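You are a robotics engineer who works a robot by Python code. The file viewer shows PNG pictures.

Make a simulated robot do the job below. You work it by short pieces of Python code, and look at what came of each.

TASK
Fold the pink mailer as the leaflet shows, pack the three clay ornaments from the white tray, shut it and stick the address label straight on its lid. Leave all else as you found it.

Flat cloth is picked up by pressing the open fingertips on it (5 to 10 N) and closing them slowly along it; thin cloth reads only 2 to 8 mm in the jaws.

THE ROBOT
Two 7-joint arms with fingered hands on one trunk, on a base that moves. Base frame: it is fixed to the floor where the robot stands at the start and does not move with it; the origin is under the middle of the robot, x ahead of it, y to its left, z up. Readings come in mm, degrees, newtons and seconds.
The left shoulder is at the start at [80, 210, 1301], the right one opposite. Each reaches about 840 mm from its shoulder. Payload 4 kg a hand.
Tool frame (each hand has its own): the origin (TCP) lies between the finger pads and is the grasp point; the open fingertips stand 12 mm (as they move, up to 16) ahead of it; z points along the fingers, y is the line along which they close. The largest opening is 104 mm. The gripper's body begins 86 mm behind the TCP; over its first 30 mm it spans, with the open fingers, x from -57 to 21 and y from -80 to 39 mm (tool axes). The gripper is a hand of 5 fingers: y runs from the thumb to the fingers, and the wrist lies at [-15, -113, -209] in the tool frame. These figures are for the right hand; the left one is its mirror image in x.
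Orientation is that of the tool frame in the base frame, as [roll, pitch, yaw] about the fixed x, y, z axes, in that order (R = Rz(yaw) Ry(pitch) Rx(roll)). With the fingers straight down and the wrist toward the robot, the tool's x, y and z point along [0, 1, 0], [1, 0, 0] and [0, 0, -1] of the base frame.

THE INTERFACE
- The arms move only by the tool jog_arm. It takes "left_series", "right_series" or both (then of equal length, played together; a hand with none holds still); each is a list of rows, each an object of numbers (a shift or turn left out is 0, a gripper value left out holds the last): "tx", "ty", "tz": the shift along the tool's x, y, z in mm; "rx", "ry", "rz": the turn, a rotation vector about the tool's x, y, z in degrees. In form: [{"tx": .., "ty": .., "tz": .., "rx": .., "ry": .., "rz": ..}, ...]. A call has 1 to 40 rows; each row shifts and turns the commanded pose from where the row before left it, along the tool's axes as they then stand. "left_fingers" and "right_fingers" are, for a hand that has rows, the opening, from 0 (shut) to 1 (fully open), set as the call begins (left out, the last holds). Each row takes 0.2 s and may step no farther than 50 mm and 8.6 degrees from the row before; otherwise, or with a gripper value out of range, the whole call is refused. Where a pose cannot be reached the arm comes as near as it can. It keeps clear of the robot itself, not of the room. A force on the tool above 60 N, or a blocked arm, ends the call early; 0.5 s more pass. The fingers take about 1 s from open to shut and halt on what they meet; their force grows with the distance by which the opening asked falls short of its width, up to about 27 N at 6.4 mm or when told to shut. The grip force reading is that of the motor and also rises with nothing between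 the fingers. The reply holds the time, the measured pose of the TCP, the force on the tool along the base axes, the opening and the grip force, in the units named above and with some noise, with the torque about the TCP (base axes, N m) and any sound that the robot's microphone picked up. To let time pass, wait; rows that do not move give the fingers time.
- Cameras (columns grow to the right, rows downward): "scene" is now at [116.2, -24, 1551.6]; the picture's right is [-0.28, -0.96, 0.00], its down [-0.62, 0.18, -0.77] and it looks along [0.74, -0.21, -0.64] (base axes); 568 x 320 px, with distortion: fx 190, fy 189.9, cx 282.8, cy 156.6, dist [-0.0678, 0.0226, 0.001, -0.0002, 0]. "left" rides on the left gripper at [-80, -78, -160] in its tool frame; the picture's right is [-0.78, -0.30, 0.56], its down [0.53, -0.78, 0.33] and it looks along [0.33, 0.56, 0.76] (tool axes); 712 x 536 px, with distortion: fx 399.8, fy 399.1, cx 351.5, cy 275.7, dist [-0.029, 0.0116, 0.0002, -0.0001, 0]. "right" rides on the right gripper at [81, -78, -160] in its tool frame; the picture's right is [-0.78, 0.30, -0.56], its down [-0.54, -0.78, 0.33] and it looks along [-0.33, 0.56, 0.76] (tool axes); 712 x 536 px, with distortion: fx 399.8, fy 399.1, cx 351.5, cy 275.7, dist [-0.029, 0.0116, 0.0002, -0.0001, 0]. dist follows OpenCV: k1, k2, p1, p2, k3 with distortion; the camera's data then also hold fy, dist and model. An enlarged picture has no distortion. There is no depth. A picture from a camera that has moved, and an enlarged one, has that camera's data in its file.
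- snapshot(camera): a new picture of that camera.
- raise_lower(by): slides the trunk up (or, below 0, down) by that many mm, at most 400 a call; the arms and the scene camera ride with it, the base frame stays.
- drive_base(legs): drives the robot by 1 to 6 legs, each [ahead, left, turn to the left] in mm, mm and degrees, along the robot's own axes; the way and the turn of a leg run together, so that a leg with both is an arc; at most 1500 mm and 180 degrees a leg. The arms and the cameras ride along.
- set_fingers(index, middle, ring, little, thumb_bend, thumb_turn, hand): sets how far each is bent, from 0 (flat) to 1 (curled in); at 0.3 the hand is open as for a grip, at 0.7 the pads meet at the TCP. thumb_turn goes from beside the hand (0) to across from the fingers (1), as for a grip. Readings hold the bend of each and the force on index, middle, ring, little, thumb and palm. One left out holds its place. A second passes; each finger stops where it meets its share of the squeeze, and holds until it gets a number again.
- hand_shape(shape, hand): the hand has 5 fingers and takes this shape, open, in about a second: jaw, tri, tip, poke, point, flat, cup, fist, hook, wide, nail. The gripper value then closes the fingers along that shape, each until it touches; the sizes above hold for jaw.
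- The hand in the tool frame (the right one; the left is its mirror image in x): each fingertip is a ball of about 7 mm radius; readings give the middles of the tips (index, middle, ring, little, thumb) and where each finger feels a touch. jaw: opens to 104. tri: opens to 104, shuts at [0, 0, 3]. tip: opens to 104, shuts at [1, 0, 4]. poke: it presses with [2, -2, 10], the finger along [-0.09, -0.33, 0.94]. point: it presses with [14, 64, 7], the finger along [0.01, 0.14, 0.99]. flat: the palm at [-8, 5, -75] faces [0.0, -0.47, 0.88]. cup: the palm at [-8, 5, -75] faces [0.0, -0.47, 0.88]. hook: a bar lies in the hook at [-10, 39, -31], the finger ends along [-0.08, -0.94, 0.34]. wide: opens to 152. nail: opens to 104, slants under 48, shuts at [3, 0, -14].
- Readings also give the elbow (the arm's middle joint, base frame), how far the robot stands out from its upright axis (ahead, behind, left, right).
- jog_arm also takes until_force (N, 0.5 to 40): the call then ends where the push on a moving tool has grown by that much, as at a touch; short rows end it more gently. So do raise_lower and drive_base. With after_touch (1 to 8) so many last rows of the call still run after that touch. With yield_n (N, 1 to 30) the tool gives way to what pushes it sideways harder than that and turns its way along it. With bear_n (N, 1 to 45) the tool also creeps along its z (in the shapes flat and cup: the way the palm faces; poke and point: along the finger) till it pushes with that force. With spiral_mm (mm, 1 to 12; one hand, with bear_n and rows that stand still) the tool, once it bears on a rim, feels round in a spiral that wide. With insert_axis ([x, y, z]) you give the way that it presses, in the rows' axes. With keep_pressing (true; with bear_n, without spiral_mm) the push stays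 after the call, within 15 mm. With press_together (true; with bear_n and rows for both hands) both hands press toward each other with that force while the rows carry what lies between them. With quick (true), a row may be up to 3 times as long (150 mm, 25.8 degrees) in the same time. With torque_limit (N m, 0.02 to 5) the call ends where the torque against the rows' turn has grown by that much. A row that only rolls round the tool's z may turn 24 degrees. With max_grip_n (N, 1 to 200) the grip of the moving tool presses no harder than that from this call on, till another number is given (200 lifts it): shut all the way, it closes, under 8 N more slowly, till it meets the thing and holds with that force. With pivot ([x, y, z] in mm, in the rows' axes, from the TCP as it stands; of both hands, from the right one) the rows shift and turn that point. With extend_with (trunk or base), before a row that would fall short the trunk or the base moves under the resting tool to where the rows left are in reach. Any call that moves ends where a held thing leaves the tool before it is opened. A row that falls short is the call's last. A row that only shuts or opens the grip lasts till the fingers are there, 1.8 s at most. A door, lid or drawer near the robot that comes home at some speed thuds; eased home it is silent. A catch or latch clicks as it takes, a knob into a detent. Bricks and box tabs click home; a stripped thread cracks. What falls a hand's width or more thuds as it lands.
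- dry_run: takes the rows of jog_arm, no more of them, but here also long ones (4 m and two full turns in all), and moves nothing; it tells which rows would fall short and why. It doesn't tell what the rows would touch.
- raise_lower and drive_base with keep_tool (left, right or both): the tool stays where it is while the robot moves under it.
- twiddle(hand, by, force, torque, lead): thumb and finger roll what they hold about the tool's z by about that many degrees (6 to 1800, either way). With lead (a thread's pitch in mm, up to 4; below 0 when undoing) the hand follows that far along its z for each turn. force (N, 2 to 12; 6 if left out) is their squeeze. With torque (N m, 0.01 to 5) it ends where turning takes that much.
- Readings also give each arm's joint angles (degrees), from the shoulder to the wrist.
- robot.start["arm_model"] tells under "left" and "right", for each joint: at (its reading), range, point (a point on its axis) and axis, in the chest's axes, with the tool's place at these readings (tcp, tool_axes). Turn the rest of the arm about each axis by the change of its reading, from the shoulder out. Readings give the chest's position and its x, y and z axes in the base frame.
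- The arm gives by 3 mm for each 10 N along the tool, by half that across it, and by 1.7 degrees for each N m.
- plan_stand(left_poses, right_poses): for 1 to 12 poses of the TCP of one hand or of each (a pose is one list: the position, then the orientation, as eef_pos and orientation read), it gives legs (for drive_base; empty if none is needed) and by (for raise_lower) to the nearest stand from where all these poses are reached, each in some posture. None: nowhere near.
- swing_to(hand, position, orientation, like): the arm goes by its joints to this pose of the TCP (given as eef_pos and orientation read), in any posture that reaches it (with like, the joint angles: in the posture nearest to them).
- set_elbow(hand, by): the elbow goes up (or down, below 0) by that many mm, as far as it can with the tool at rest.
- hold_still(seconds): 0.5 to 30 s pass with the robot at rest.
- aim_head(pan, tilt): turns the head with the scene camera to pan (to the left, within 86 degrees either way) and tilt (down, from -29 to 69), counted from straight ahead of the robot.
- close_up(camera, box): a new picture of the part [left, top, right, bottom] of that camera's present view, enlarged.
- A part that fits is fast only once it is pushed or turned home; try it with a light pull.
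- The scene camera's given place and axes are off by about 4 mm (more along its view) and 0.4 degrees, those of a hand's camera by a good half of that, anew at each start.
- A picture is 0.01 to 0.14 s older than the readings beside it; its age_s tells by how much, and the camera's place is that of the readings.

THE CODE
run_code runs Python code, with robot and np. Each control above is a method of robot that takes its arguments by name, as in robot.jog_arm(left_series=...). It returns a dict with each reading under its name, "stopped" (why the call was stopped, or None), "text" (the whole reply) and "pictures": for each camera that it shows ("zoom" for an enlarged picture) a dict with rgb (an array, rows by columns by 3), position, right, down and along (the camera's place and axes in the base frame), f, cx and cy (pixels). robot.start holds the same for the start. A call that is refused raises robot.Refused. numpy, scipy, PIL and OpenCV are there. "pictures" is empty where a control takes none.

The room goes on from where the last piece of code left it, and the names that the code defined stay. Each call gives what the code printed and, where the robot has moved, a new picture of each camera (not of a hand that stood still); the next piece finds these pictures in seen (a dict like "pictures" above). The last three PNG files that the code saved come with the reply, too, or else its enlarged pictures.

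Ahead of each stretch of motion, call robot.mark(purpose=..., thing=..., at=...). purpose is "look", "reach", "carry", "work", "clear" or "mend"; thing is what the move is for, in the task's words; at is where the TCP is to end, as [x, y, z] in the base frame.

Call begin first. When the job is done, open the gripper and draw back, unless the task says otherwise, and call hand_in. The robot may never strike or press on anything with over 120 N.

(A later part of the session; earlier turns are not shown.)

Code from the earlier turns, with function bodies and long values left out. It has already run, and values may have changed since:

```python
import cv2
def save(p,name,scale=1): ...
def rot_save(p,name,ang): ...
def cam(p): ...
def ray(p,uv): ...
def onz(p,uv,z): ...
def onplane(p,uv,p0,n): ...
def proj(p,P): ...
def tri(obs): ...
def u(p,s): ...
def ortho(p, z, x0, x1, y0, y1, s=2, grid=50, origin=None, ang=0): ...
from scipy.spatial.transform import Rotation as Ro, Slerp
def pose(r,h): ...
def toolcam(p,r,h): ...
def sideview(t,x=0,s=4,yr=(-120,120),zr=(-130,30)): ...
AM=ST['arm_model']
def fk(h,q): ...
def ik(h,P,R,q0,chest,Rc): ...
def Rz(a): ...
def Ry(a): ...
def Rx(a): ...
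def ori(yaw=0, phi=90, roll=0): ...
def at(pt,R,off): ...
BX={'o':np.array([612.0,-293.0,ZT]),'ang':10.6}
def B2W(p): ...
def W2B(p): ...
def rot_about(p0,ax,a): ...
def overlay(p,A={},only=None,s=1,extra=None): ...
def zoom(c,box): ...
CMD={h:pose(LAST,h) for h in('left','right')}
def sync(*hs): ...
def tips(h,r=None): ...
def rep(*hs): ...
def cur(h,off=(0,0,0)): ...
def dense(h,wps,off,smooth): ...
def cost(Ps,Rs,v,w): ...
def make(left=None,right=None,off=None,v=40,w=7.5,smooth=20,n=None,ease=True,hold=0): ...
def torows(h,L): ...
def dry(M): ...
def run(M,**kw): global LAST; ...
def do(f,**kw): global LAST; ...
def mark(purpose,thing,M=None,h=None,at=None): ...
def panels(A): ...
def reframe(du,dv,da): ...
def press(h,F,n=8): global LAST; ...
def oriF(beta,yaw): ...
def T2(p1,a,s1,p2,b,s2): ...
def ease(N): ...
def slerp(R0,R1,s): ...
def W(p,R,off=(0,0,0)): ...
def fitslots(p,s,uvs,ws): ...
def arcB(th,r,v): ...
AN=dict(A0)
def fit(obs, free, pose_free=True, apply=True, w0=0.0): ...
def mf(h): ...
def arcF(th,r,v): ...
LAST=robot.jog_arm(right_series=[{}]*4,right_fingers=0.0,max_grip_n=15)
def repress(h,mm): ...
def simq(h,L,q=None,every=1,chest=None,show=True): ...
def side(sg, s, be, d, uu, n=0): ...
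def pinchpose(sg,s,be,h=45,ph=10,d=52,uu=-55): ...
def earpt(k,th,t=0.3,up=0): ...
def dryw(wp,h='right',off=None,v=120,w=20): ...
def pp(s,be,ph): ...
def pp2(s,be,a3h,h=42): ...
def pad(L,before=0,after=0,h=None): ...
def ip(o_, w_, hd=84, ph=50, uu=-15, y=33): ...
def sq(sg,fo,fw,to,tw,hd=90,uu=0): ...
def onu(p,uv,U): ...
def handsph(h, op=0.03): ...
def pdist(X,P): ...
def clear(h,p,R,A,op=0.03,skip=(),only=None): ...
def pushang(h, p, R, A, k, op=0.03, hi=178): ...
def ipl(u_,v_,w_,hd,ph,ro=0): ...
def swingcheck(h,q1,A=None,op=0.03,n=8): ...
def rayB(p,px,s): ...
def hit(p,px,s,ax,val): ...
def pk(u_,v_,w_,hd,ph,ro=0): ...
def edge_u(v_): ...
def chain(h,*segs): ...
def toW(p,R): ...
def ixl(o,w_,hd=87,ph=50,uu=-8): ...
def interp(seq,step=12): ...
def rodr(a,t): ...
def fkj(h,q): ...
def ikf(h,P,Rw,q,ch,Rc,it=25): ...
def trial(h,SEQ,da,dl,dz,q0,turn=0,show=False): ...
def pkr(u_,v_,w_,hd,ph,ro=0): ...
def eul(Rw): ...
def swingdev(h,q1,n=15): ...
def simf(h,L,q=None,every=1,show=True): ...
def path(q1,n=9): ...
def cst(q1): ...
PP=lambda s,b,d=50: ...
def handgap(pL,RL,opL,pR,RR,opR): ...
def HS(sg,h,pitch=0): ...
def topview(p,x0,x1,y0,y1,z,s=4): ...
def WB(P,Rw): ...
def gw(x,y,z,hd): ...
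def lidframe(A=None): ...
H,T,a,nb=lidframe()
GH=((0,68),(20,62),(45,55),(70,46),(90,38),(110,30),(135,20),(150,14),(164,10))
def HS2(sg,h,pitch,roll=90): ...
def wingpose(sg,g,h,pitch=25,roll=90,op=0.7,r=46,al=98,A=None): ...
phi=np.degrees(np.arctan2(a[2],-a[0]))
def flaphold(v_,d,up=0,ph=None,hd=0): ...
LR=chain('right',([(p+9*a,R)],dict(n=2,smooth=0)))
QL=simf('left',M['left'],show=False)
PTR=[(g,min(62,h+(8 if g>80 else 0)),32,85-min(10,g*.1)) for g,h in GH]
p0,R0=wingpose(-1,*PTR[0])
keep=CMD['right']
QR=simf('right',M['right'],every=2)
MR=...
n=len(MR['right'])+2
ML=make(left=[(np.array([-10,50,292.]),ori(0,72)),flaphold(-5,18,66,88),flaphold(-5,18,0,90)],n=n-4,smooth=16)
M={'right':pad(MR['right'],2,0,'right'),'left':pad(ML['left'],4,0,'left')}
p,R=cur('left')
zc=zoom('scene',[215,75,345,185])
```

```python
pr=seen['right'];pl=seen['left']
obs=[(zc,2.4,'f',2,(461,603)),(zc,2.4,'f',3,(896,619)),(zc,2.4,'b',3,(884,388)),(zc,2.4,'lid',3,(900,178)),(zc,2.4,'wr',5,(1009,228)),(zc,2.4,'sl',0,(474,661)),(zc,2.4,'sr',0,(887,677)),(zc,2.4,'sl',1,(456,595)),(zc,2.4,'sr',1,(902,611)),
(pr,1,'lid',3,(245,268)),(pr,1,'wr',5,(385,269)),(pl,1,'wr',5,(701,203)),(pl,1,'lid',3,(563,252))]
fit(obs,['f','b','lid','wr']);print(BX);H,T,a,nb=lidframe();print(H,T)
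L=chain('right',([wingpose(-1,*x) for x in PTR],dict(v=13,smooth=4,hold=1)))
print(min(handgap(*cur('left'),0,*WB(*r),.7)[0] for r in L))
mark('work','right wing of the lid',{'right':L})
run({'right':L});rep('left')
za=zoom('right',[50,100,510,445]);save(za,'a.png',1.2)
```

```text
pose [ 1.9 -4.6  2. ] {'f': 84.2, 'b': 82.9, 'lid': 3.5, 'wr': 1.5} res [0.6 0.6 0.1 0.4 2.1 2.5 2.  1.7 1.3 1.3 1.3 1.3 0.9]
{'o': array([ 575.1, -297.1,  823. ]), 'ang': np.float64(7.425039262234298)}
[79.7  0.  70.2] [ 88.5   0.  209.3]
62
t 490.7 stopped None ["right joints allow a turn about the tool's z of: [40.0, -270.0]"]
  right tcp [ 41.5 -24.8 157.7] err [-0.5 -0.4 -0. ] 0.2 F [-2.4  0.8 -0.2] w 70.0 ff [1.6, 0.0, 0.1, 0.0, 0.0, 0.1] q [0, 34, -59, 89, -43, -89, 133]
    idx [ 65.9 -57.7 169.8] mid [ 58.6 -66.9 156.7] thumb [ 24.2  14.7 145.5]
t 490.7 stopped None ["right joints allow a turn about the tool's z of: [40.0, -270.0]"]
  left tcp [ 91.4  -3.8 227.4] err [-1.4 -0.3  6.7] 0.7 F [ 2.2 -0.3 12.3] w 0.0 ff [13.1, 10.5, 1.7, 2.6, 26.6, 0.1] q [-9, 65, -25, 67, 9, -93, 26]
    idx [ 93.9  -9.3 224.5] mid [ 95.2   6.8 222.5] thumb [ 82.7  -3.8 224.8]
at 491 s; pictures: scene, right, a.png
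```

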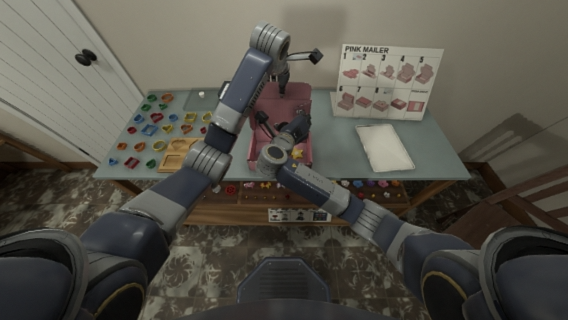

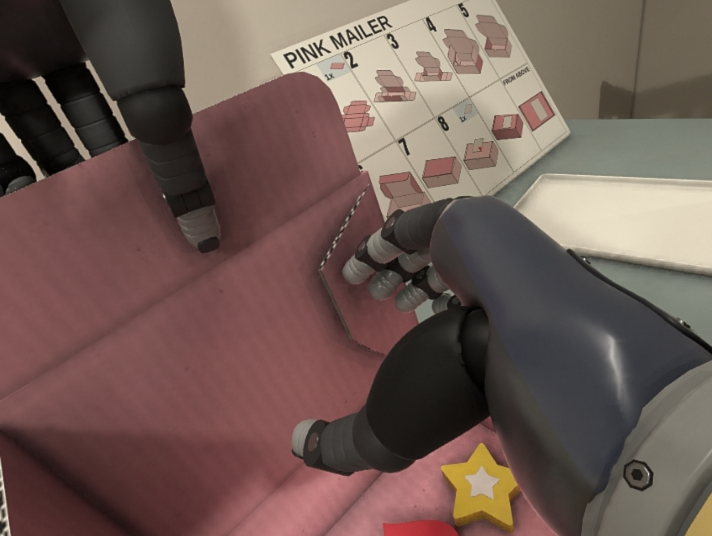

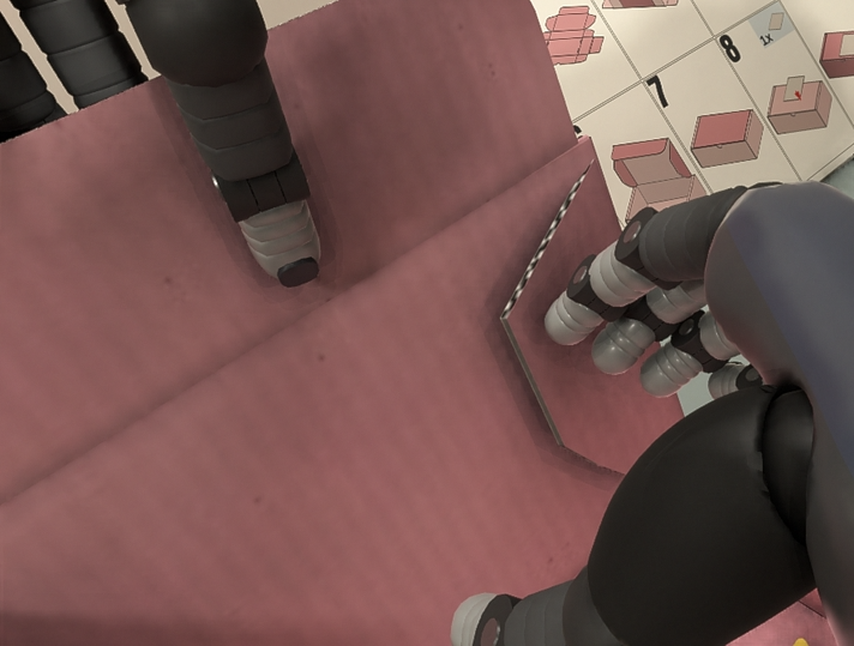

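```python
AN['wr']=85
pe,Re=cur('right')
def stripR(w_,op=0.7,u_=0,v_=-111,ph=50,hd=88):
    R=ori(hd,ph);return (np.array([u_,v_,w_])-R@np.array([-2.5,7+52*op,4]),R)
MR=make(right=[(pe+[-52,-18,5],HS2(-1,28,38,62)),(np.array([-45,-125,135.]),HS2(-1,62,48,25)),stripR(100),stripR(82)],v=32,w=8.3,smooth=14)
Q=simf('right',MR['right'],show=False)
for x,q in zip(MR['right'],Q):
    r=WB(*x);print(r[0].round(),q.round().astype(int).tolist(),sorted(clear('right',*r,AN,0.7).items(),key=lambda x:x[1][0])[:2])
H,T,a,nb=lidframe()
def fdir(tau,e=None):
    e=np.degrees(np.arctan2(a[2],-a[0])) if e is None else e
    return np.array([-np.cos(np.radians(e-tau)),0,np.sin(np.radians(e-tau))])
pL,RL=cur('left');print(pL,T,Ro.from_matrix(RL@ori(0,90).T).as_rotvec(degrees=True))
def foldpose(th,tau,pre=3): return (T+17.5*fdir(tau)-pre*a+[2,pL[1],0],Rz(-2)@ori(0,90-th))
FP=[(15,0),(30,5),(45,19),(60,34),(75,49),(84,62),(84,85),(84,108)]
ML=make(left=[foldpose(*x) for x in FP],v=6,w=7.5,smooth=3)
Q=simf('left',ML['left'],show=False)
for x,q in zip(ML['left'],Q):
    l=WB(*x);print(l[0].round(),q.round().astype(int).tolist(),sorted(clear('left',*l,AN,0.0,skip=('tuck','lid')).items(),key=lambda x:x[1][0])[:2],handgap(*l,0,*stripR(76),.7))
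```

```text
[ 31. -28. 159.] [4, 31, -62, 93, -43, -87, 128] [('wr', (-0.3, 26)), ('lid', (21.1, 0))]
[ 11. -35. 161.] [13, 26, -67, 100, -44, -81, 118] [('wr', (5.3, 18)), ('lid', (37.7, 0))]
[ -7. -43. 162.] [24, 20, -73, 107, -44, -73, 107] [('wr', (9.3, 18)), ('lid', (52.6, 0))]
[-14. -52. 159.] [41, 12, -80, 111, -43, -58, 95] [('wr', (8.3, 17)), ('lid', (57.8, 0))]
[-19. -63. 156.] [81, 5, -109, 114, -34, -43, 75] [('wr', (4.8, 16)), ('f', (59.9, 32))]
[-23. -73. 153.] [81, 17, -110, 115, -23, -38, 74] [('wr', (3.5, 16)), ('f', (52.7, 32))]
[-27. -83. 149.] [81, 28, -110, 115, -14, -32, 72] [('wr', (5.2, 16)), ('f', (46.3, 32))]
[-32. -93. 146.] [80, 39, -110, 114, -6, -24, 71] [('wr', (8.5, 16)), ('s1r', (40.2, 32))]
[ -36. -104.  142.] [79, 50, -111, 112, 0, -15, 71] [('wr', (12.5, 16)), ('s1r', (33.5, 32))]
[ -40. -114.  139.] [77, 60, -113, 109, 4, -5, 71] [('wr', (17.1, 16)), ('sr', (32.2, 32))]
[ -43. -123.  134.] [75, 68, -114, 105, 6, 5, 71] [('wr', (20.5, 16)), ('sr', (34.9, 32))]
[ -38. -128.  125.] [71, 72, -115, 98, 5, 17, 71] [('wr', (16.3, 16)), ('sr', (35.3, 32))]
[ -31. -132.  115.] [66, 73, -116, 90, 4, 28, 71] [('wr', (10.6, 16)), ('sr', (37.3, 32))]
[ -24. -136.  105.] [62, 74, -116, 81, 2, 40, 70] [('wr', (7.1, 16)), ('sr', (42.2, 32))]
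[ -17. -140.   95.] [56, 74, -115, 71, 0, 51, 68] [('wr', (5.9, 17)), ('s1r', (40.1, 8))]
[ -10. -143.   84.] [50, 73, -115, 60, -2, 62, 66] [('wr', (4.6, 18)), ('s1r', (30.2, 8))]
[  -4. -146.   70.] [44, 72, -114, 50, -3, 71, 63] [('wr', (6.8, 18)), ('s1r', (15.8, 0))]
[  -4. -147.   57.] [43, 70, -114, 47, -4, 73, 61] [('s1r', (3.4, 0)), ('sr', (3.8, 8))]
[ 92.9  -3.6 220.7] [ 88.5   0.  209.3] [-0. -0. -2.]
[ 92.  -4. 222.] [-9, 62, -26, 70, 7, -90, 28] [('wl', (64.2, 24)), ('wr', (86.1, 0))] (153, (32, 28))
[ 92.  -4. 223.] [-7, 57, -28, 77, 2, -86, 30] [('wl', (64.8, 24)), ('wr', (86.4, 0))] (153, (32, 28))
[ 91.  -4. 224.] [-6, 52, -31, 83, -3, -80, 32] [('wl', (65.1, 24)), ('wr', (86.7, 0))] (152, (34, 28))
[ 90.  -4. 224.] [-4, 47, -33, 88, -9, -74, 34] [('wl', (65.0, 24)), ('wr', (86.9, 0))] (149, (34, 28))
[ 89.  -4. 224.] [-3, 41, -36, 91, -16, -67, 38] [('wl', (64.8, 24)), ('wr', (86.9, 0))] (147, (34, 28))
[ 87.  -4. 223.] [-1, 36, -38, 93, -25, -59, 42] [('wl', (64.6, 24)), ('wr', (86.9, 0))] (144, (34, 28))
[ 85.  -4. 223.] [0, 31, -39, 94, -35, -51, 48] [('wl', (64.3, 24)), ('wr', (86.9, 0))] (141, (35, 28))
[ 83.  -4. 222.] [0, 26, -39, 93, -49, -43, 58] [('wl', (63.9, 24)), ('wr', (86.9, 0))] (135, (36, 12))
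[ 81.  -4. 221.] [0, 22, -39, 90, -68, -36, 73] [('wl', (63.6, 24)), ('wr', (86.5, 36))] (129, (36, 12))
[ 79.  -4. 220.] [0, 20, -39, 86, -89, -34, 93] [('wl', (63.3, 24)), ('wr', (84.5, 37))] (114, (53, 4))
[ 77.  -4. 218.] [2, 20, -43, 81, -109, -38, 113] [('f', (58.3, 52)), ('wl', (62.7, 24))] (98, (53, 4))
[ 75.  -4. 215.] [4, 21, -46, 75, -120, -46, 126] [('f', (33.1, 52)), ('wl', (61.6, 24))] (85, (53, 4))
[ 73.  -4. 209.] [4, 21, -47, 74, -122, -47, 127] [('f', (29.9, 52)), ('wl', (60.1, 24))] (84, (53, 4))
[ 73.  -4. 204.] [4, 21, -47, 73, -122, -48, 128] [('f', (27.3, 52)), ('wl', (58.7, 24))] (83, (53, 4))
[ 73.  -4. 202.] [4, 21, -47, 73, -122, -48, 128] [('f', (25.9, 52)), ('wl', (58.2, 24))] (82, (53, 4))
at 491 s; pictures: none, as the robot has not moved
```

```python
import inspect
r=robot.snapshot(camera='scene');save(r['pictures']['scene']['rgb'],'s.png',2)
z=zoom('scene',[215,75,345,185]);save(z['rgb'],'z.png',2.4)
r2=robot.snapshot(camera='right');save(r2['pictures']['right']['rgb'],'r.png',1.3)
rep()
```

```text
t 490.7 stopped None ["right joints allow a turn about the tool's z of: [40.0, -270.0]"]
  left tcp [ 91.4  -3.8 227.4] err [-1.4 -0.3  6.7] 0.7 F [ 2.2 -0.3 12.3] w 0.0 ff [13.1, 10.5, 1.7, 2.6, 26.6, 0.1] q [-9, 65, -25, 67, 9, -93, 26]
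    idx [ 93.9  -9.3 224.5] mid [ 95.2   6.8 222.5] thumb [ 82.7  -3.8 224.8]
  right tcp [ 41.5 -24.8 157.7] err [-0.5 -0.4 -0. ] 0.2 F [-2.4  0.8 -0.2] w 70.0 ff [1.6, 0.0, 0.1, 0.0, 0.0, 0.1] q [0, 34, -59, 89, -43, -89, 133]
    idx [ 65.9 -57.7 169.8] mid [ 58.6 -66.9 156.7] thumb [ 24.2  14.7 145.5]
at 491 s; pictures: s.png, z.png, r.png
```

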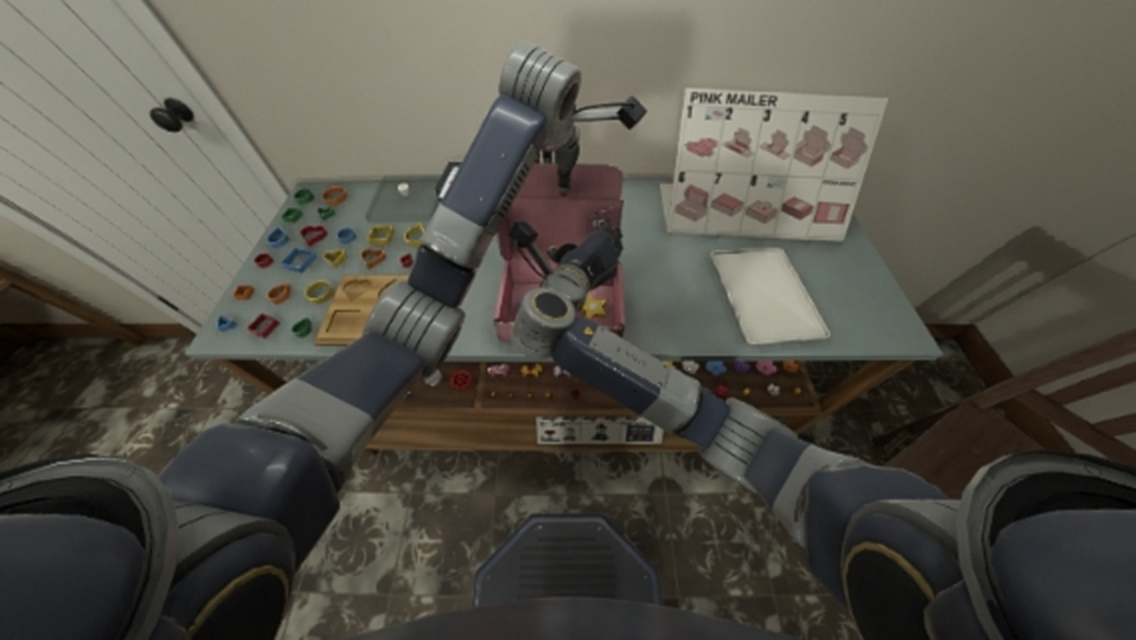

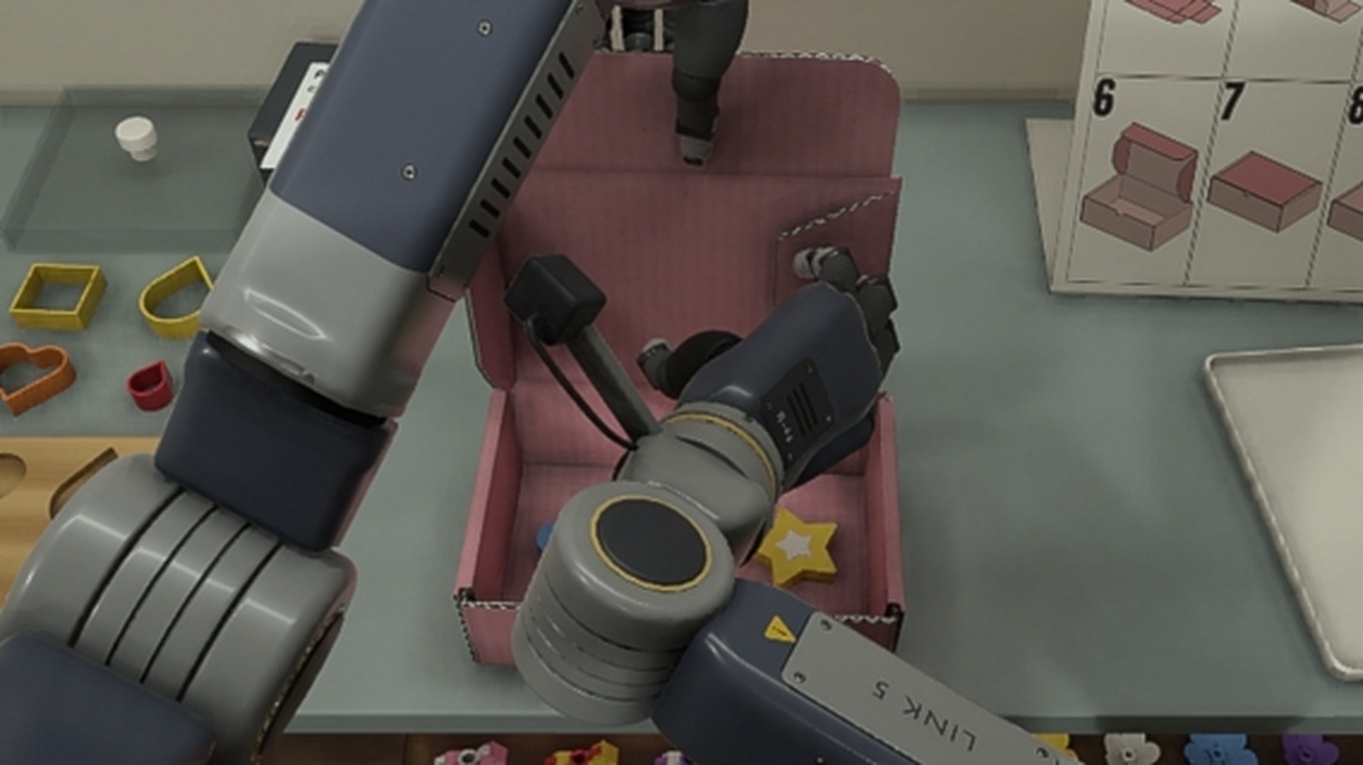

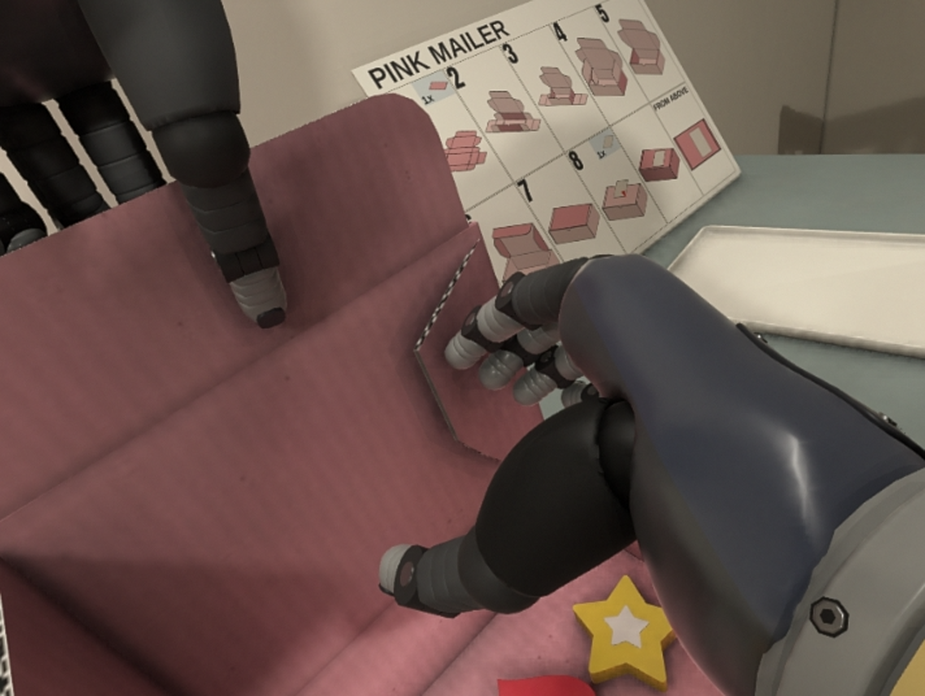

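```python
pR,RR=cur('right');print(pR,RR.round(2))
for hd in (20,40,60,75,88):
  for ph in (55,65,75,85,95):
    pe=stripR(77,0.7,-25,-110,ph,hd)
    M=make(right=[(pR+[-45,-15,5],RR),(np.array([-40,-110,175.]),Ro.from_matrix(np.array([RR,ori(hd,ph)])).mean(weights=[.45,.55]).as_matrix()),(pe[0]+[0,0,35],pe[1]),pe],v=40,w=8)
    Q=np.array(simf('right',M['right'],show=False))
    q,e,el=ikf('right',*M['right'][-1],Q[-1],np.array(LAST['chest position']),np.array(LAST['chest axes']).T)
    print(hd,ph,len(Q),Q[-1].round().astype(int).tolist(),'j6max',Q[:,5].max().round(),'step',np.abs(np.diff(Q,axis=0)).max().round(),'e %.1f'%e,W2B(el).round())
print(AM['right']['range'])
```

```text
[ 42.  -24.4 157.7] [[ 0.4  0.4  0.8]
 [ 0.4 -0.9  0.3]
 [ 0.8  0.2 -0.5]]
20 55 13 [17, -16, -18, 112, 30, -30, -37] j6max -30.0 step 26.0 e 0.0 [-552. -220.  108.]
20 65 14 [49, -14, -48, 115, 16, -49, -29] j6max -49.0 step 24.0 e 0.0 [-522. -188.  103.]
20 75 14 [72, 27, -98, 116, 11, -60, 21] j6max -60.0 step 13.0 e 0.0 [-422. -377.  127.]
20 85 15 [54, 33, -81, 113, 20, -75, 23] j6max -75.0 step 12.0 e 0.0 [-368. -376.  138.]
20 95 15 [42, 40, -70, 107, 28, -87, 24] j6max -80.0 step 12.0 e 0.0 [-318. -371.  158.]
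40 55 15 [24, -5, -11, 104, 61, -57, -66] j6max -33.0 step 24.0 e 0.0 [-497. -225.   94.]
40 65 15 [50, 0, -41, 108, 45, -65, -50] j6max -43.0 step 28.0 e 0.0 [-472. -237.   92.]
40 75 16 [71, 51, -100, 109, 47, -43, 3] j6max -43.0 step 16.0 e 0.0 [-386. -464.  204.]
40 85 16 [61, 49, -87, 107, 48, -62, 3] j6max -62.0 step 13.0 e 0.0 [-352. -440.  192.]
40 95 17 [49, 50, -76, 103, 49, -77, 4] j6max -71.0 step 12.0 e 0.0 [-311. -416.  195.]
60 55 17 [25, 10, -6, 89, 71, -80, -77] j6max -27.0 step 26.0 e 0.0 [-421. -253.   93.]
60 65 17 [43, 16, -32, 94, 64, -78, -64] j6max -36.0 step 26.0 e 0.0 [-410. -288.   98.]
60 75 18 [59, 31, -63, 96, 66, -72, -46] j6max -44.0 step 28.0 e 0.0 [-386. -369.  129.]
60 85 19 [59, 66, -94, 96, 83, -50, -25] j6max -46.0 step 15.0 e 0.0 [-316. -478.  273.]
60 95 19 [50, 63, -83, 94, 73, -68, -19] j6max -62.0 step 13.0 e 0.0 [-289. -448.  252.]
75 55 18 [22, 23, -3, 74, 73, -93, -84] j6max -24.0 step 29.0 e 0.0 [-361. -272.  107.]
75 65 19 [37, 27, -28, 80, 73, -88, -74] j6max -31.0 step 27.0 e 0.0 [-359. -312.  116.]
75 75 20 [48, 37, -52, 84, 76, -82, -62] j6max -38.0 step 27.0 e 0.0 [-345. -370.  144.]
75 85 20 [54, 73, -96, 85, 106, -52, -51] j6max -30.0 step 18.0 e 0.0 [-287. -475.  307.]
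75 95 21 [48, 72, -89, 85, 92, -64, -39] j6max -49.0 step 14.0 e 0.0 [-266. -454.  298.]
88 55 20 [20, 34, -2, 58, 73, -103, -92] j6max -21.0 step 31.0 e 0.0 [-310. -283.  131.]
88 65 20 [31, 36, -25, 66, 77, -97, -84] j6max -28.0 step 28.0 e 0.0 [-313. -322.  139.]
88 75 21 [40, 44, -48, 71, 83, -89, -74] j6max -33.0 step 36.0 e 0.0 [-305. -370.  165.]
88 85 22 [48, 73, -93, 75, 114, -63, -69] j6max -24.0 step 21.0 e 0.0 [-264. -456.  307.]
88 95 22 [43, 79, -95, 77, 107, -64, -58] j6max -33.0 step 16.0 e 0.0 [-242. -445.  335.]
[[-107.0, 107.0], [-66.0, 124.0], [-147.0, 147.0], [2.0, 147.0], [-164.0, 164.0], [-115.0, 115.0], [-172.0, 172.0]]
at 491 s; pictures: none, as the robot has not moved
```

```python
def stripR2(w_,op,u_,v_,ph,hd,ro=0,tip=6):
    R=ori(hd,ph,ro);return (np.array([u_,v_,w_])-R@np.array([tip,7+52*op,4]),R)
def toB(x): return W2B(x[0]),Rz(BX['ang']).T@x[1]
pL,RL=cur('left')
ML=make(left=[foldpose(*x) for x in FP],v=6,w=7.5,smooth=3)
LB=[toB(x) for x in ML['left']]
ch=np.array(LAST['chest position']);Rc=np.array(LAST['chest axes']).T
for hd in (30,45,60,75):
 for ph in (60,70,80):
  for ro in (-20,0,20):
    pe=stripR2(77,0.7,-25,-109,ph,hd,ro)
    M=make(right=[(pR+[-45,-15,5],RR),(np.array([-50,-100,175.]),ori(10,80,0)@np.eye(3)),(pe[0]+[0,0,35],pe[1]),pe],v=40,w=8)
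    Q=np.array(simf('right',M['right'],show=False))
    g=min(handgap(p,R,0.03,*pe,0.7)[0] for p,R in LB)
    cl=min(min(v[0] for k,v in clear('right',*pe,{**AN,'lid':l,'tuck':90,'wr':90},0.7,only=['lid','wr','tuck']).items() if k!='table') for l in range(0,98,6))
    t=[(pe[0]+pe[1]@np.array(x)).round().astype(int).tolist() for x in ([-11,43.4,4],[-27,44,0],[0,-44,3])]
    print(hd,ph,ro,Q[-1].round().astype(int).tolist(),'j6max',Q[:,5].max().round(),'step',np.abs(np.diff(Q,axis=0)).max().round(),'gapL',g,'sweep',cl,t)
```

```text
30 60 -20 [94, 32, -122, 113, -4, -30, 11] j6max -30.0 step 16.0 gapL 8 sweep -9.1 [[-17, -123, 83], [-11, -135, 92], [-81, -165, 39]]
30 60 0 [99, 28, -116, 110, 33, -30, -8] j6max -30.0 step 23.0 gapL 30 sweep -0.7 [[-16, -124, 77], [-10, -138, 81], [-88, -152, 34]]
30 60 20 [88, 44, -114, 105, 57, -18, 3] j6max -18.0 step 33.0 gapL 52 sweep -0.0 [[-17, -123, 71], [-10, -138, 69], [-95, -139, 35]]
30 70 -20 [80, 30, -110, 116, 1, -50, 9] j6max -50.0 step 12.0 gapL 1 sweep -7.5 [[-17, -123, 83], [-11, -135, 92], [-89, -164, 52]]
30 70 0 [86, 22, -99, 113, 30, -51, -8] j6max -51.0 step 17.0 gapL 28 sweep -2.1 [[-16, -124, 77], [-9, -138, 81], [-93, -155, 48]]
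30 70 20 [83, 15, -82, 106, 52, -60, -18] j6max -60.0 step 16.0 gapL 55 sweep -0.0 [[-17, -123, 71], [-10, -137, 69], [-99, -147, 48]]
30 80 -20 [60, 34, -94, 116, 5, -69, 13] j6max -69.0 step 10.0 gapL -1 sweep -8.3 [[-17, -123, 83], [-10, -135, 92], [-94, -161, 66]]
30 80 0 [65, 28, -81, 112, 30, -66, 1] j6max -66.0 step 14.0 gapL 29 sweep -4.3 [[-16, -124, 77], [-9, -138, 81], [-97, -157, 63]]
30 80 20 [64, 25, -69, 103, 52, -68, -7] j6max -68.0 step 12.0 gapL 55 sweep -0.0 [[-17, -123, 71], [-9, -137, 70], [-99, -153, 62]]
45 60 -20 [85, 45, -113, 108, 43, -19, -24] j6max -19.0 step 13.0 gapL 27 sweep -4.9 [[-14, -120, 83], [-5, -131, 92], [-65, -177, 39]]
45 60 0 [88, 31, -99, 102, 72, -39, -46] j6max -39.0 step 18.0 gapL 46 sweep -0.6 [[-13, -121, 77], [-3, -133, 81], [-75, -167, 34]]
45 60 20 [81, 21, -80, 94, 79, -57, -43] j6max -57.0 step 17.0 gapL 66 sweep -0.0 [[-14, -120, 71], [-3, -133, 69], [-85, -157, 35]]
45 70 -20 [81, 37, -103, 112, 33, -41, -19] j6max -41.0 step 11.0 gapL 18 sweep -8.8 [[-14, -120, 83], [-5, -131, 92], [-72, -178, 52]]
45 70 0 [77, 30, -86, 105, 57, -54, -31] j6max -54.0 step 15.0 gapL 43 sweep -2.6 [[-13, -121, 77], [-2, -133, 81], [-79, -172, 48]]
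45 70 20 [68, 27, -70, 94, 72, -64, -31] j6max -64.0 step 14.0 gapL 67 sweep -0.0 [[-14, -120, 71], [-3, -132, 69], [-86, -164, 48]]
45 80 -20 [67, 37, -92, 113, 26, -59, -11] j6max -59.0 step 10.0 gapL 11 sweep -8.4 [[-14, -120, 83], [-4, -130, 92], [-79, -177, 66]]
45 80 0 [63, 34, -76, 105, 51, -65, -19] j6max -65.0 step 13.0 gapL 41 sweep -5.3 [[-13, -121, 77], [-2, -132, 81], [-82, -174, 63]]
45 80 20 [57, 34, -63, 92, 69, -72, -23] j6max -72.0 step 12.0 gapL 69 sweep -0.8 [[-14, -120, 71], [-2, -132, 70], [-85, -171, 62]]
60 60 -20 [80, 45, -101, 97, 95, -32, -78] j6max -32.0 step 20.0 gapL 43 sweep -3.3 [[-11, -117, 83], [0, -125, 92], [-46, -185, 39]]
60 60 0 [73, 33, -80, 90, 90, -55, -66] j6max -53.0 step 17.0 gapL 57 sweep -0.5 [[-10, -118, 77], [3, -127, 81], [-58, -178, 34]]
60 60 20 [63, 32, -66, 80, 94, -68, -55] j6max -63.0 step 14.0 gapL 73 sweep -0.0 [[-11, -117, 71], [2, -126, 69], [-71, -170, 35]]
60 70 -20 [76, 43, -95, 103, 67, -41, -52] j6max -41.0 step 14.0 gapL 34 sweep -6.8 [[-11, -117, 83], [0, -125, 92], [-53, -188, 52]]
60 70 0 [66, 37, -75, 93, 78, -61, -51] j6max -61.0 step 14.0 gapL 55 sweep -2.9 [[-10, -118, 77], [3, -126, 81], [-61, -183, 48]]
60 70 20 [56, 37, -62, 81, 87, -73, -45] j6max -70.0 step 13.0 gapL 73 sweep -0.2 [[-11, -117, 71], [3, -126, 69], [-70, -178, 48]]
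60 80 -20 [68, 42, -87, 107, 51, -54, -36] j6max -54.0 step 11.0 gapL 24 sweep -8.1 [[-11, -117, 83], [1, -124, 92], [-59, -189, 66]]
60 80 0 [58, 41, -71, 95, 69, -68, -39] j6max -68.0 step 12.0 gapL 52 sweep -6.0 [[-10, -118, 77], [4, -126, 81], [-63, -187, 63]]
60 80 20 [49, 43, -59, 79, 82, -79, -38] j6max -76.0 step 11.0 gapL 74 sweep -2.7 [[-11, -117, 71], [3, -125, 70], [-67, -184, 62]]
75 60 -20 [69, 41, -82, 84, 104, -56, -95] j6max -46.0 step 18.0 gapL 49 sweep -1.9 [[-10, -113, 83], [3, -118, 92], [-25, -188, 39]]
75 60 0 [58, 40, -68, 75, 101, -70, -79] j6max -59.0 step 15.0 gapL 61 sweep -0.4 [[-9, -113, 77], [6, -119, 81], [-39, -184, 34]]
75 60 20 [49, 42, -59, 63, 103, -80, -66] j6max -66.0 step 13.0 gapL 75 sweep -0.0 [[-10, -113, 71], [6, -119, 69], [-53, -180, 35]]
75 70 -20 [68, 44, -82, 92, 88, -55, -77] j6max -53.0 step 15.0 gapL 45 sweep -4.6 [[-10, -113, 83], [3, -117, 92], [-31, -193, 52]]
75 70 0 [55, 43, -67, 80, 91, -71, -67] j6max -65.0 step 14.0 gapL 60 sweep -3.2 [[-9, -113, 77], [7, -118, 81], [-41, -190, 48]]
75 70 20 [45, 46, -58, 64, 96, -83, -59] j6max -72.0 step 12.0 gapL 74 sweep -1.7 [[-10, -113, 71], [6, -118, 69], [-50, -188, 48]]
75 80 -20 [63, 46, -81, 97, 73, -58, -60] j6max -58.0 step 12.0 gapL 37 sweep -8.9 [[-10, -113, 83], [4, -117, 92], [-37, -195, 66]]
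75 80 0 [51, 47, -66, 83, 82, -75, -56] j6max -71.0 step 12.0 gapL 58 sweep -6.5 [[-9, -113, 77], [7, -118, 81], [-42, -194, 63]]
75 80 20 [40, 51, -57, 64, 90, -87, -53] j6max -77.0 step 11.0 gapL 74 sweep -4.5 [[-10, -113, 71], [6, -117, 70], [-47, -193, 62]]
at 491 s; pictures: none, as the robot has not moved
```

```python
for h_ in (10,20,30):
  for pt in (25,30):
    w_=wingpose(-1,164,h_,pt);print(h_,pt,w_[0].round(1),round(np.degrees(Ro.from_matrix(w_[1].T@RR).magnitude()),1))
pe=stripR2(92,0.7,-28,-109.5,62,86)
def wp(g): 
    p,_=wingpose(-1,g,20,30);p0,_=wingpose(-1,164,20,30);return (pR+p-p0,RR)
Rm=Ro.from_matrix(np.array([RR,ori(10,80)])).mean(weights=[.8,.2]).as_matrix()
wps=[wp(140),wp(115),(wp(100)[0]+[-45,-8,0],RR),(np.array([-52,-95,160.]),Rm),(np.array([-62,-135,155.]),ori(10,80)),(pe[0]+[-8,-8,22],ori(66,68)),pe]
MR=make(right=wps,v=30,w=8,smooth=12)
Q=simf('right',MR['right'])
for x in MR['right']:
    p,R=toB(x);c=clear('right',p,R,AN,0.7);k=min(c,key=lambda k:c[k][0]);print(p.round(),k,c[k],'wr',c['wr'],handgap(pL,RL,0.03,p,R,0.7))
```

```text
10 25 [ 52.6 -17.7 166.4] 21.3
10 30 [ 52.4 -17.7 166.9] 20.4
20 25 [ 45.6 -20.6 166.4] 15.8
20 30 [ 45.4 -20.7 166.9] 14.2
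30 25 [ 39.2 -24.7 166.4] 15.7
30 30 [ 39.  -24.8 166.9] 13.7
0 [ 29. -35. 159.] [3, 31, -60, 92, -44, -89, 131] e 0.0 elbow [-306. -256.  130.]
1 [ 10. -57. 159.] [9, 26, -63, 98, -47, -89, 128] e 0.0 elbow [-333. -269.  118.]
2 [-17. -69. 159.] [13, 20, -66, 104, -52, -88, 126] e 0.0 elbow [-364. -274.  106.]
3 [-39. -83. 160.] [23, 11, -71, 111, -54, -82, 116] e 0.2 elbow [-410. -275.   96.]
4 [-50. -94. 160.] [34, 3, -74, 117, -53, -72, 100] e 0.2 elbow [-455. -259.   92.]
5 [ -53. -100.  159.] [38, -1, -72, 120, -48, -67, 86] e 0.1 elbow [-472. -248.   92.]
6 [ -54. -104.  159.] [40, 0, -71, 122, -39, -67, 73] e 0.1 elbow [-468. -250.   92.]
7 [ -56. -109.  158.] [41, 3, -69, 124, -31, -69, 63] e 0.1 elbow [-456. -260.   92.]
8 [ -57. -114.  158.] [42, 8, -68, 125, -22, -73, 54] e 0.1 elbow [-437. -275.   94.]
9 [ -58. -118.  157.] [42, 14, -67, 125, -14, -77, 47] e 0.0 elbow [-415. -293.   98.]
10 [ -59. -123.  156.] [42, 20, -66, 124, -6, -81, 42] e 0.0 elbow [-393. -311.  106.]
11 [ -60. -128.  156.] [41, 25, -64, 123, 2, -85, 36] e 0.0 elbow [-371. -327.  116.]
12 [ -61. -133.  155.] [41, 30, -63, 122, 9, -89, 31] e 0.0 elbow [-351. -341.  128.]
13 [ -60. -137.  150.] [45, 31, -63, 121, 16, -86, 22] e 0.0 elbow [-354. -350.  131.]
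14 [ -56. -140.  142.] [51, 29, -64, 119, 25, -79, 11] e 0.1 elbow [-374. -354.  125.]
15 [ -52. -143.  134.] [57, 29, -65, 116, 35, -74, -1] e 0.1 elbow [-387. -359.  124.]
16 [ -48. -146.  126.] [60, 29, -65, 112, 46, -70, -14] e 0.1 elbow [-393. -366.  126.]
17 [ -43. -150.  118.] [62, 31, -65, 107, 57, -68, -26] e 0.1 elbow [-393. -374.  130.]
18 [ -39. -153.  110.] [62, 33, -64, 101, 67, -68, -38] e 0.1 elbow [-388. -384.  136.]
19 [ -35. -156.  102.] [61, 36, -63, 94, 77, -69, -49] e 0.1 elbow [-378. -392.  144.]
20 [ -32. -157.   94.] [58, 39, -62, 87, 86, -72, -60] e 0.1 elbow [-364. -397.  152.]
21 [ -29. -154.   86.] [54, 41, -60, 78, 94, -76, -70] e 0.1 elbow [-346. -398.  160.]
22 [ -26. -151.   79.] [50, 44, -59, 70, 99, -80, -79] e 0.0 elbow [-328. -397.  168.]
23 [ -25. -150.   75.] [47, 45, -58, 66, 101, -82, -82] e 0.0 elbow [-319. -395.  173.]
[ 29. -35. 159.] wr (0.9, 25) wr (0.9, 25) (72, (32, 0))
[ 10. -57. 159.] wr (-3.7, 2) wr (-3.7, 2) (95, (52, 53))
[-17. -69. 159.] wr (12.1, 0) wr (12.1, 0) (115, (52, 53))
[-39. -83. 160.] wr (31.5, 0) wr (31.5, 0) (132, (52, 53))
[-50. -94. 160.] wr (41.0, 0) wr (41.0, 0) (141, (52, 53))
[ -53. -100.  159.] wr (41.0, 0) wr (41.0, 0) (142, (52, 53))
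[ -54. -104.  159.] wr (39.5, 0) wr (39.5, 0) (142, (34, 0))
[ -56. -109.  158.] wr (38.2, 0) wr (38.2, 0) (141, (36, 2))
[ -57. -114.  158.] wr (37.4, 0) wr (37.4, 0) (138, (36, 4))
[ -58. -118.  157.] wr (37.0, 0) wr (37.0, 0) (134, (36, 4))
[ -59. -123.  156.] wr (36.0, 2) wr (36.0, 2) (130, (36, 4))
[ -60. -128.  156.] wr (35.1, 2) wr (35.1, 2) (128, (36, 4))
[ -61. -133.  155.] wr (35.0, 2) wr (35.0, 2) (126, (36, 4))
[ -60. -137.  150.] wr (33.8, 2) wr (33.8, 2) (126, (36, 4))
[ -56. -140.  142.] wr (32.0, 2) wr (32.0, 2) (128, (35, 4))
[ -52. -143.  134.] wr (29.6, 10) wr (29.6, 10) (130, (35, 4))
[ -48. -146.  126.] wr (26.7, 10) wr (26.7, 10) (133, (34, 4))
[ -43. -150.  118.] wr (24.8, 10) wr (24.8, 10) (137, (34, 4))
[ -39. -153.  110.] wr (23.3, 18) wr (23.3, 18) (142, (34, 4))
[ -35. -156.  102.] wr (20.8, 18) wr (20.8, 18) (146, (34, 20))
[ -32. -157.   94.] wr (18.6, 18) wr (18.6, 18) (145, (34, 28))
[ -29. -154.   86.] wr (12.5, 26) wr (12.5, 26) (143, (34, 28))
[ -26. -151.   79.] wr (7.7, 26) wr (7.7, 26) (141, (32, 28))
[ -25. -150.   75.] wr (6.3, 26) wr (6.3, 26) (141, (32, 28))
at 491 s; pictures: none, as the robot has not moved
```

```python
pe=stripR2(90,0.7,-42,-109.5,62,87)
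wps=[wp(140),wp(115),(wp(100)[0]+[-45,-8,0],RR),(np.array([-54,-95,160.]),Rm),(np.array([-68,-135,152.]),ori(10,80)),(pe[0]+[-6,-6,22],ori(66,68)),pe]
MR=make(right=wps,v=26,w=8,smooth=12)
Q=np.array(simf('right',MR['right'],show=False));print(len(Q),Q[-1].round(),Q[:,5].max(),np.abs(np.diff(Q,axis=0)).max())
mark('reach','mailer (hold it down by its right wall)',MR)
run(MR);rep('left')
z=zoom('scene',[215,75,345,185]);save(overlay(z,AN,s=2.4,only=['f','b','lid','tuck','wr','wl','s1r','s1l']),'z.png');save(z['rgb'],'z0.png',2.4)
```

```text
25 [ 49.  43. -58.  69. 100. -84. -82.] -65.95870805063839 15.789006872897076
t 496.2 stopped None ["right joints allow a turn about the tool's z of: [220.0, -100.0]"]
  right tcp [ -38.9 -151.5   72.6] err [-0.8 -1.6 -0.6] 0.5 F [ 0.6 -0.6  0.2] w 72.3 ff [0.1, 0.0, 0.0, 0.1, 0.1, 0.1] q [49, 42, -56, 70, 98, -84, -82]
    idx [ -42.7 -110.5   89. ] mid [ -26.3 -111.7   90.6] thumb [ -39.6 -189.5   48.9]
t 496.2 stopped None ["right joints allow a turn about the tool's z of: [220.0, -100.0]"]
  left tcp [ 91.3  -3.8 227.2] err [-1.5 -0.3  6.5] 0.6 F [ 0.9  0.5 11.5] w 0.0 ff [11.8, 11.1, 1.1, 4.0, 28.0, 0.0] q [-9, 65, -25, 67, 9, -93, 26]
    idx [ 93.8  -9.3 224.3] mid [ 93.6   5.5 222.7] thumb [ 82.5  -3.7 224.6]
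at 496 s; pictures: scene, right, z.png, z0.png
```

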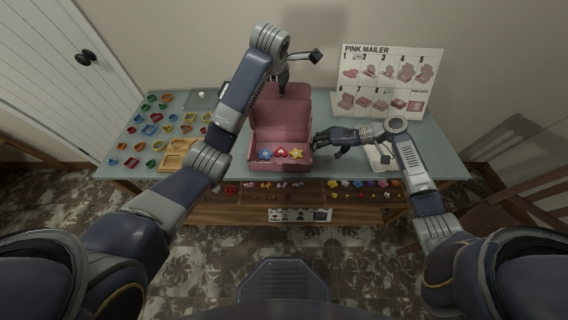

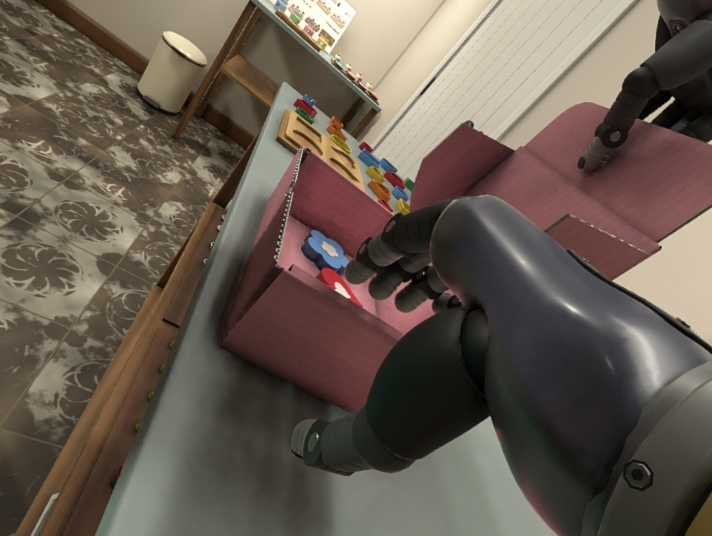

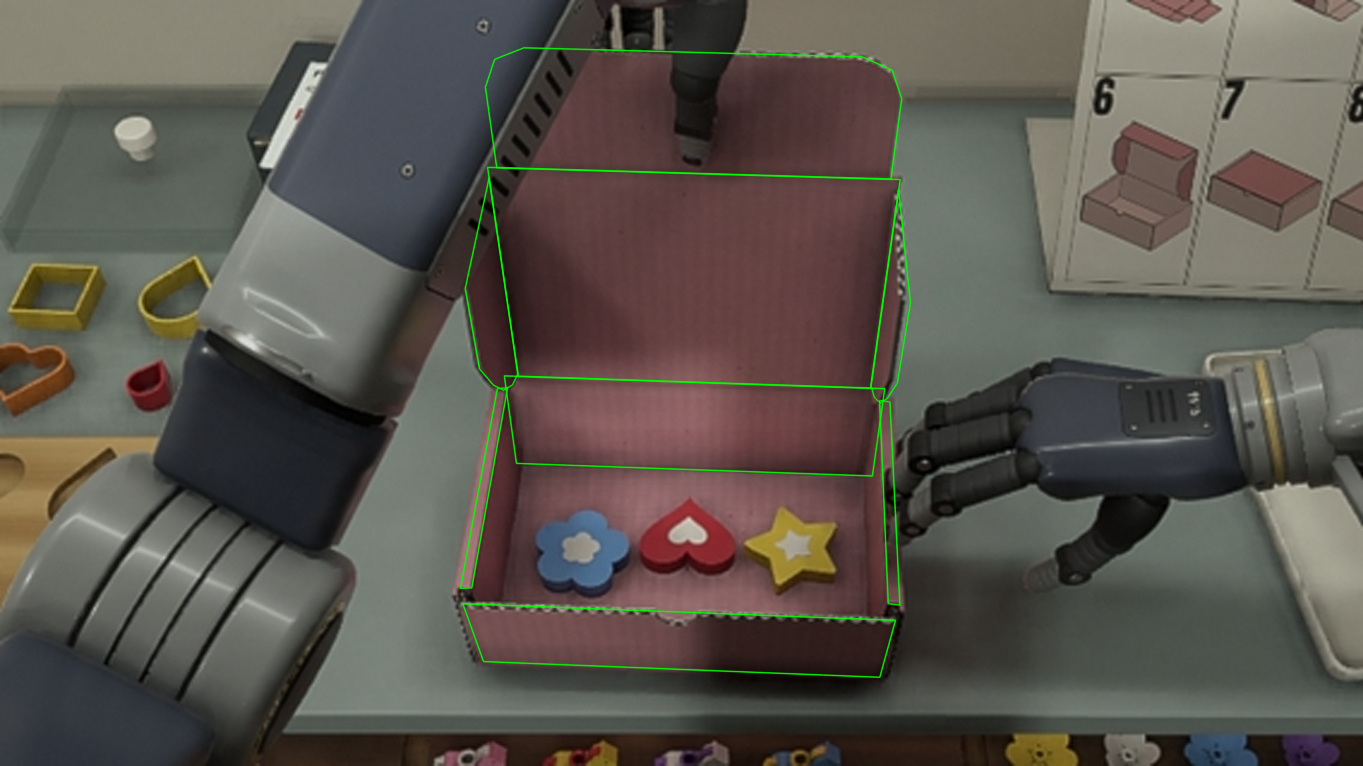

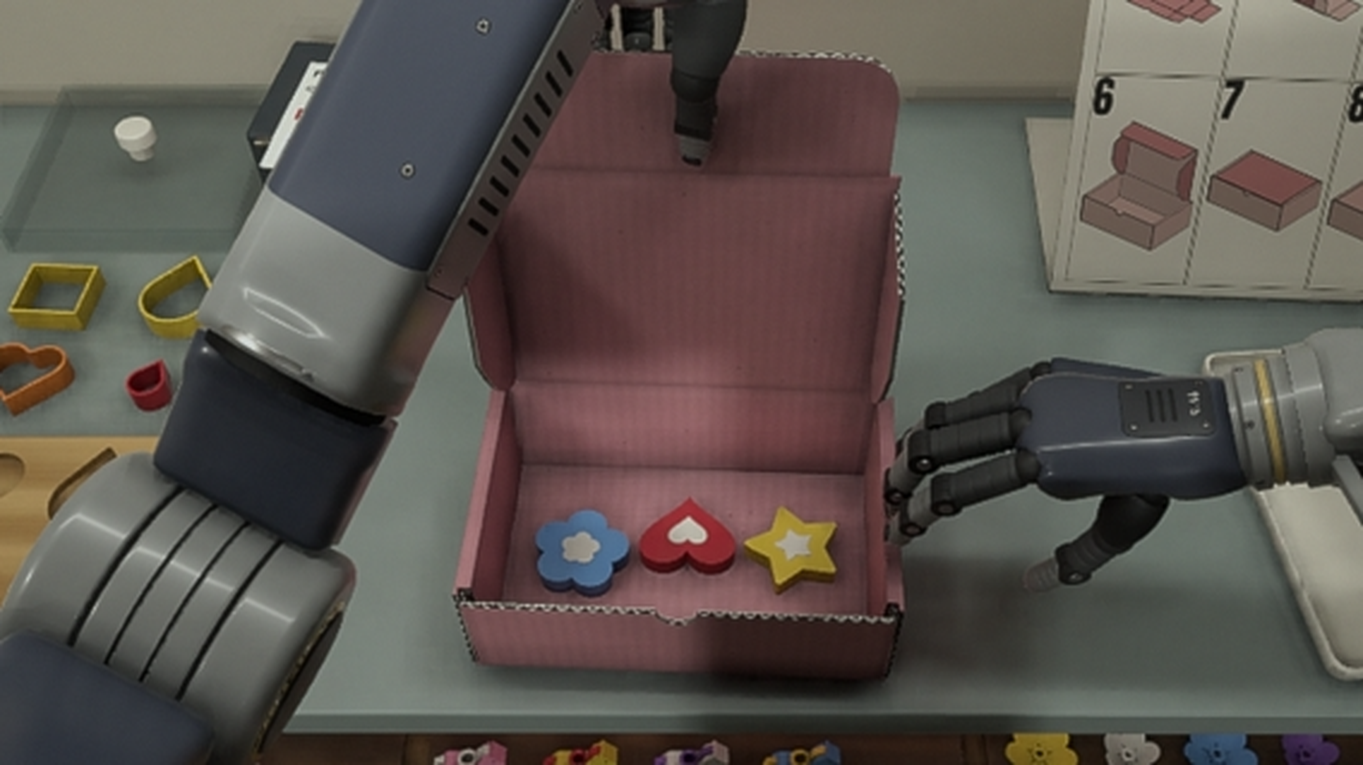

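```python
def dots(p,P,s,im=None,col=(255,255,0)):
    im=np.ascontiguousarray(cv2.resize(p['rgb'].astype(np.uint8),None,fx=s,fy=s,interpolation=cv2.INTER_CUBIC)) if im is None else im
    for x in ((proj(p,B2W(np.array(P,float)))+.5)*s-.5): cv2.circle(im,tuple(int(round(k)) for k in x),3,col,-1)
    return im
z2=zoom('scene',[285,125,345,165])
im=overlay(z2,AN,s=2,only=['s1r','f']);save(dots(z2,tips('right'),2,im),'a.png')
pr=seen['right'];im=overlay(pr,AN,s=1.8,only=['s1r','sr','f','lid','wr','tuck']);save(dots(pr,tips('right'),1.8,im),'b.png')
print(tips('right'))
```

```text
[[ -42.7 -110.5   89. ]
 [ -26.3 -111.7   90.6]
 [  -9.1 -114.2   93.5]
 [   5.3 -119.1  105.1]
 [ -39.6 -189.5   48.9]]
at 496 s; pictures: a.png, b.png
```

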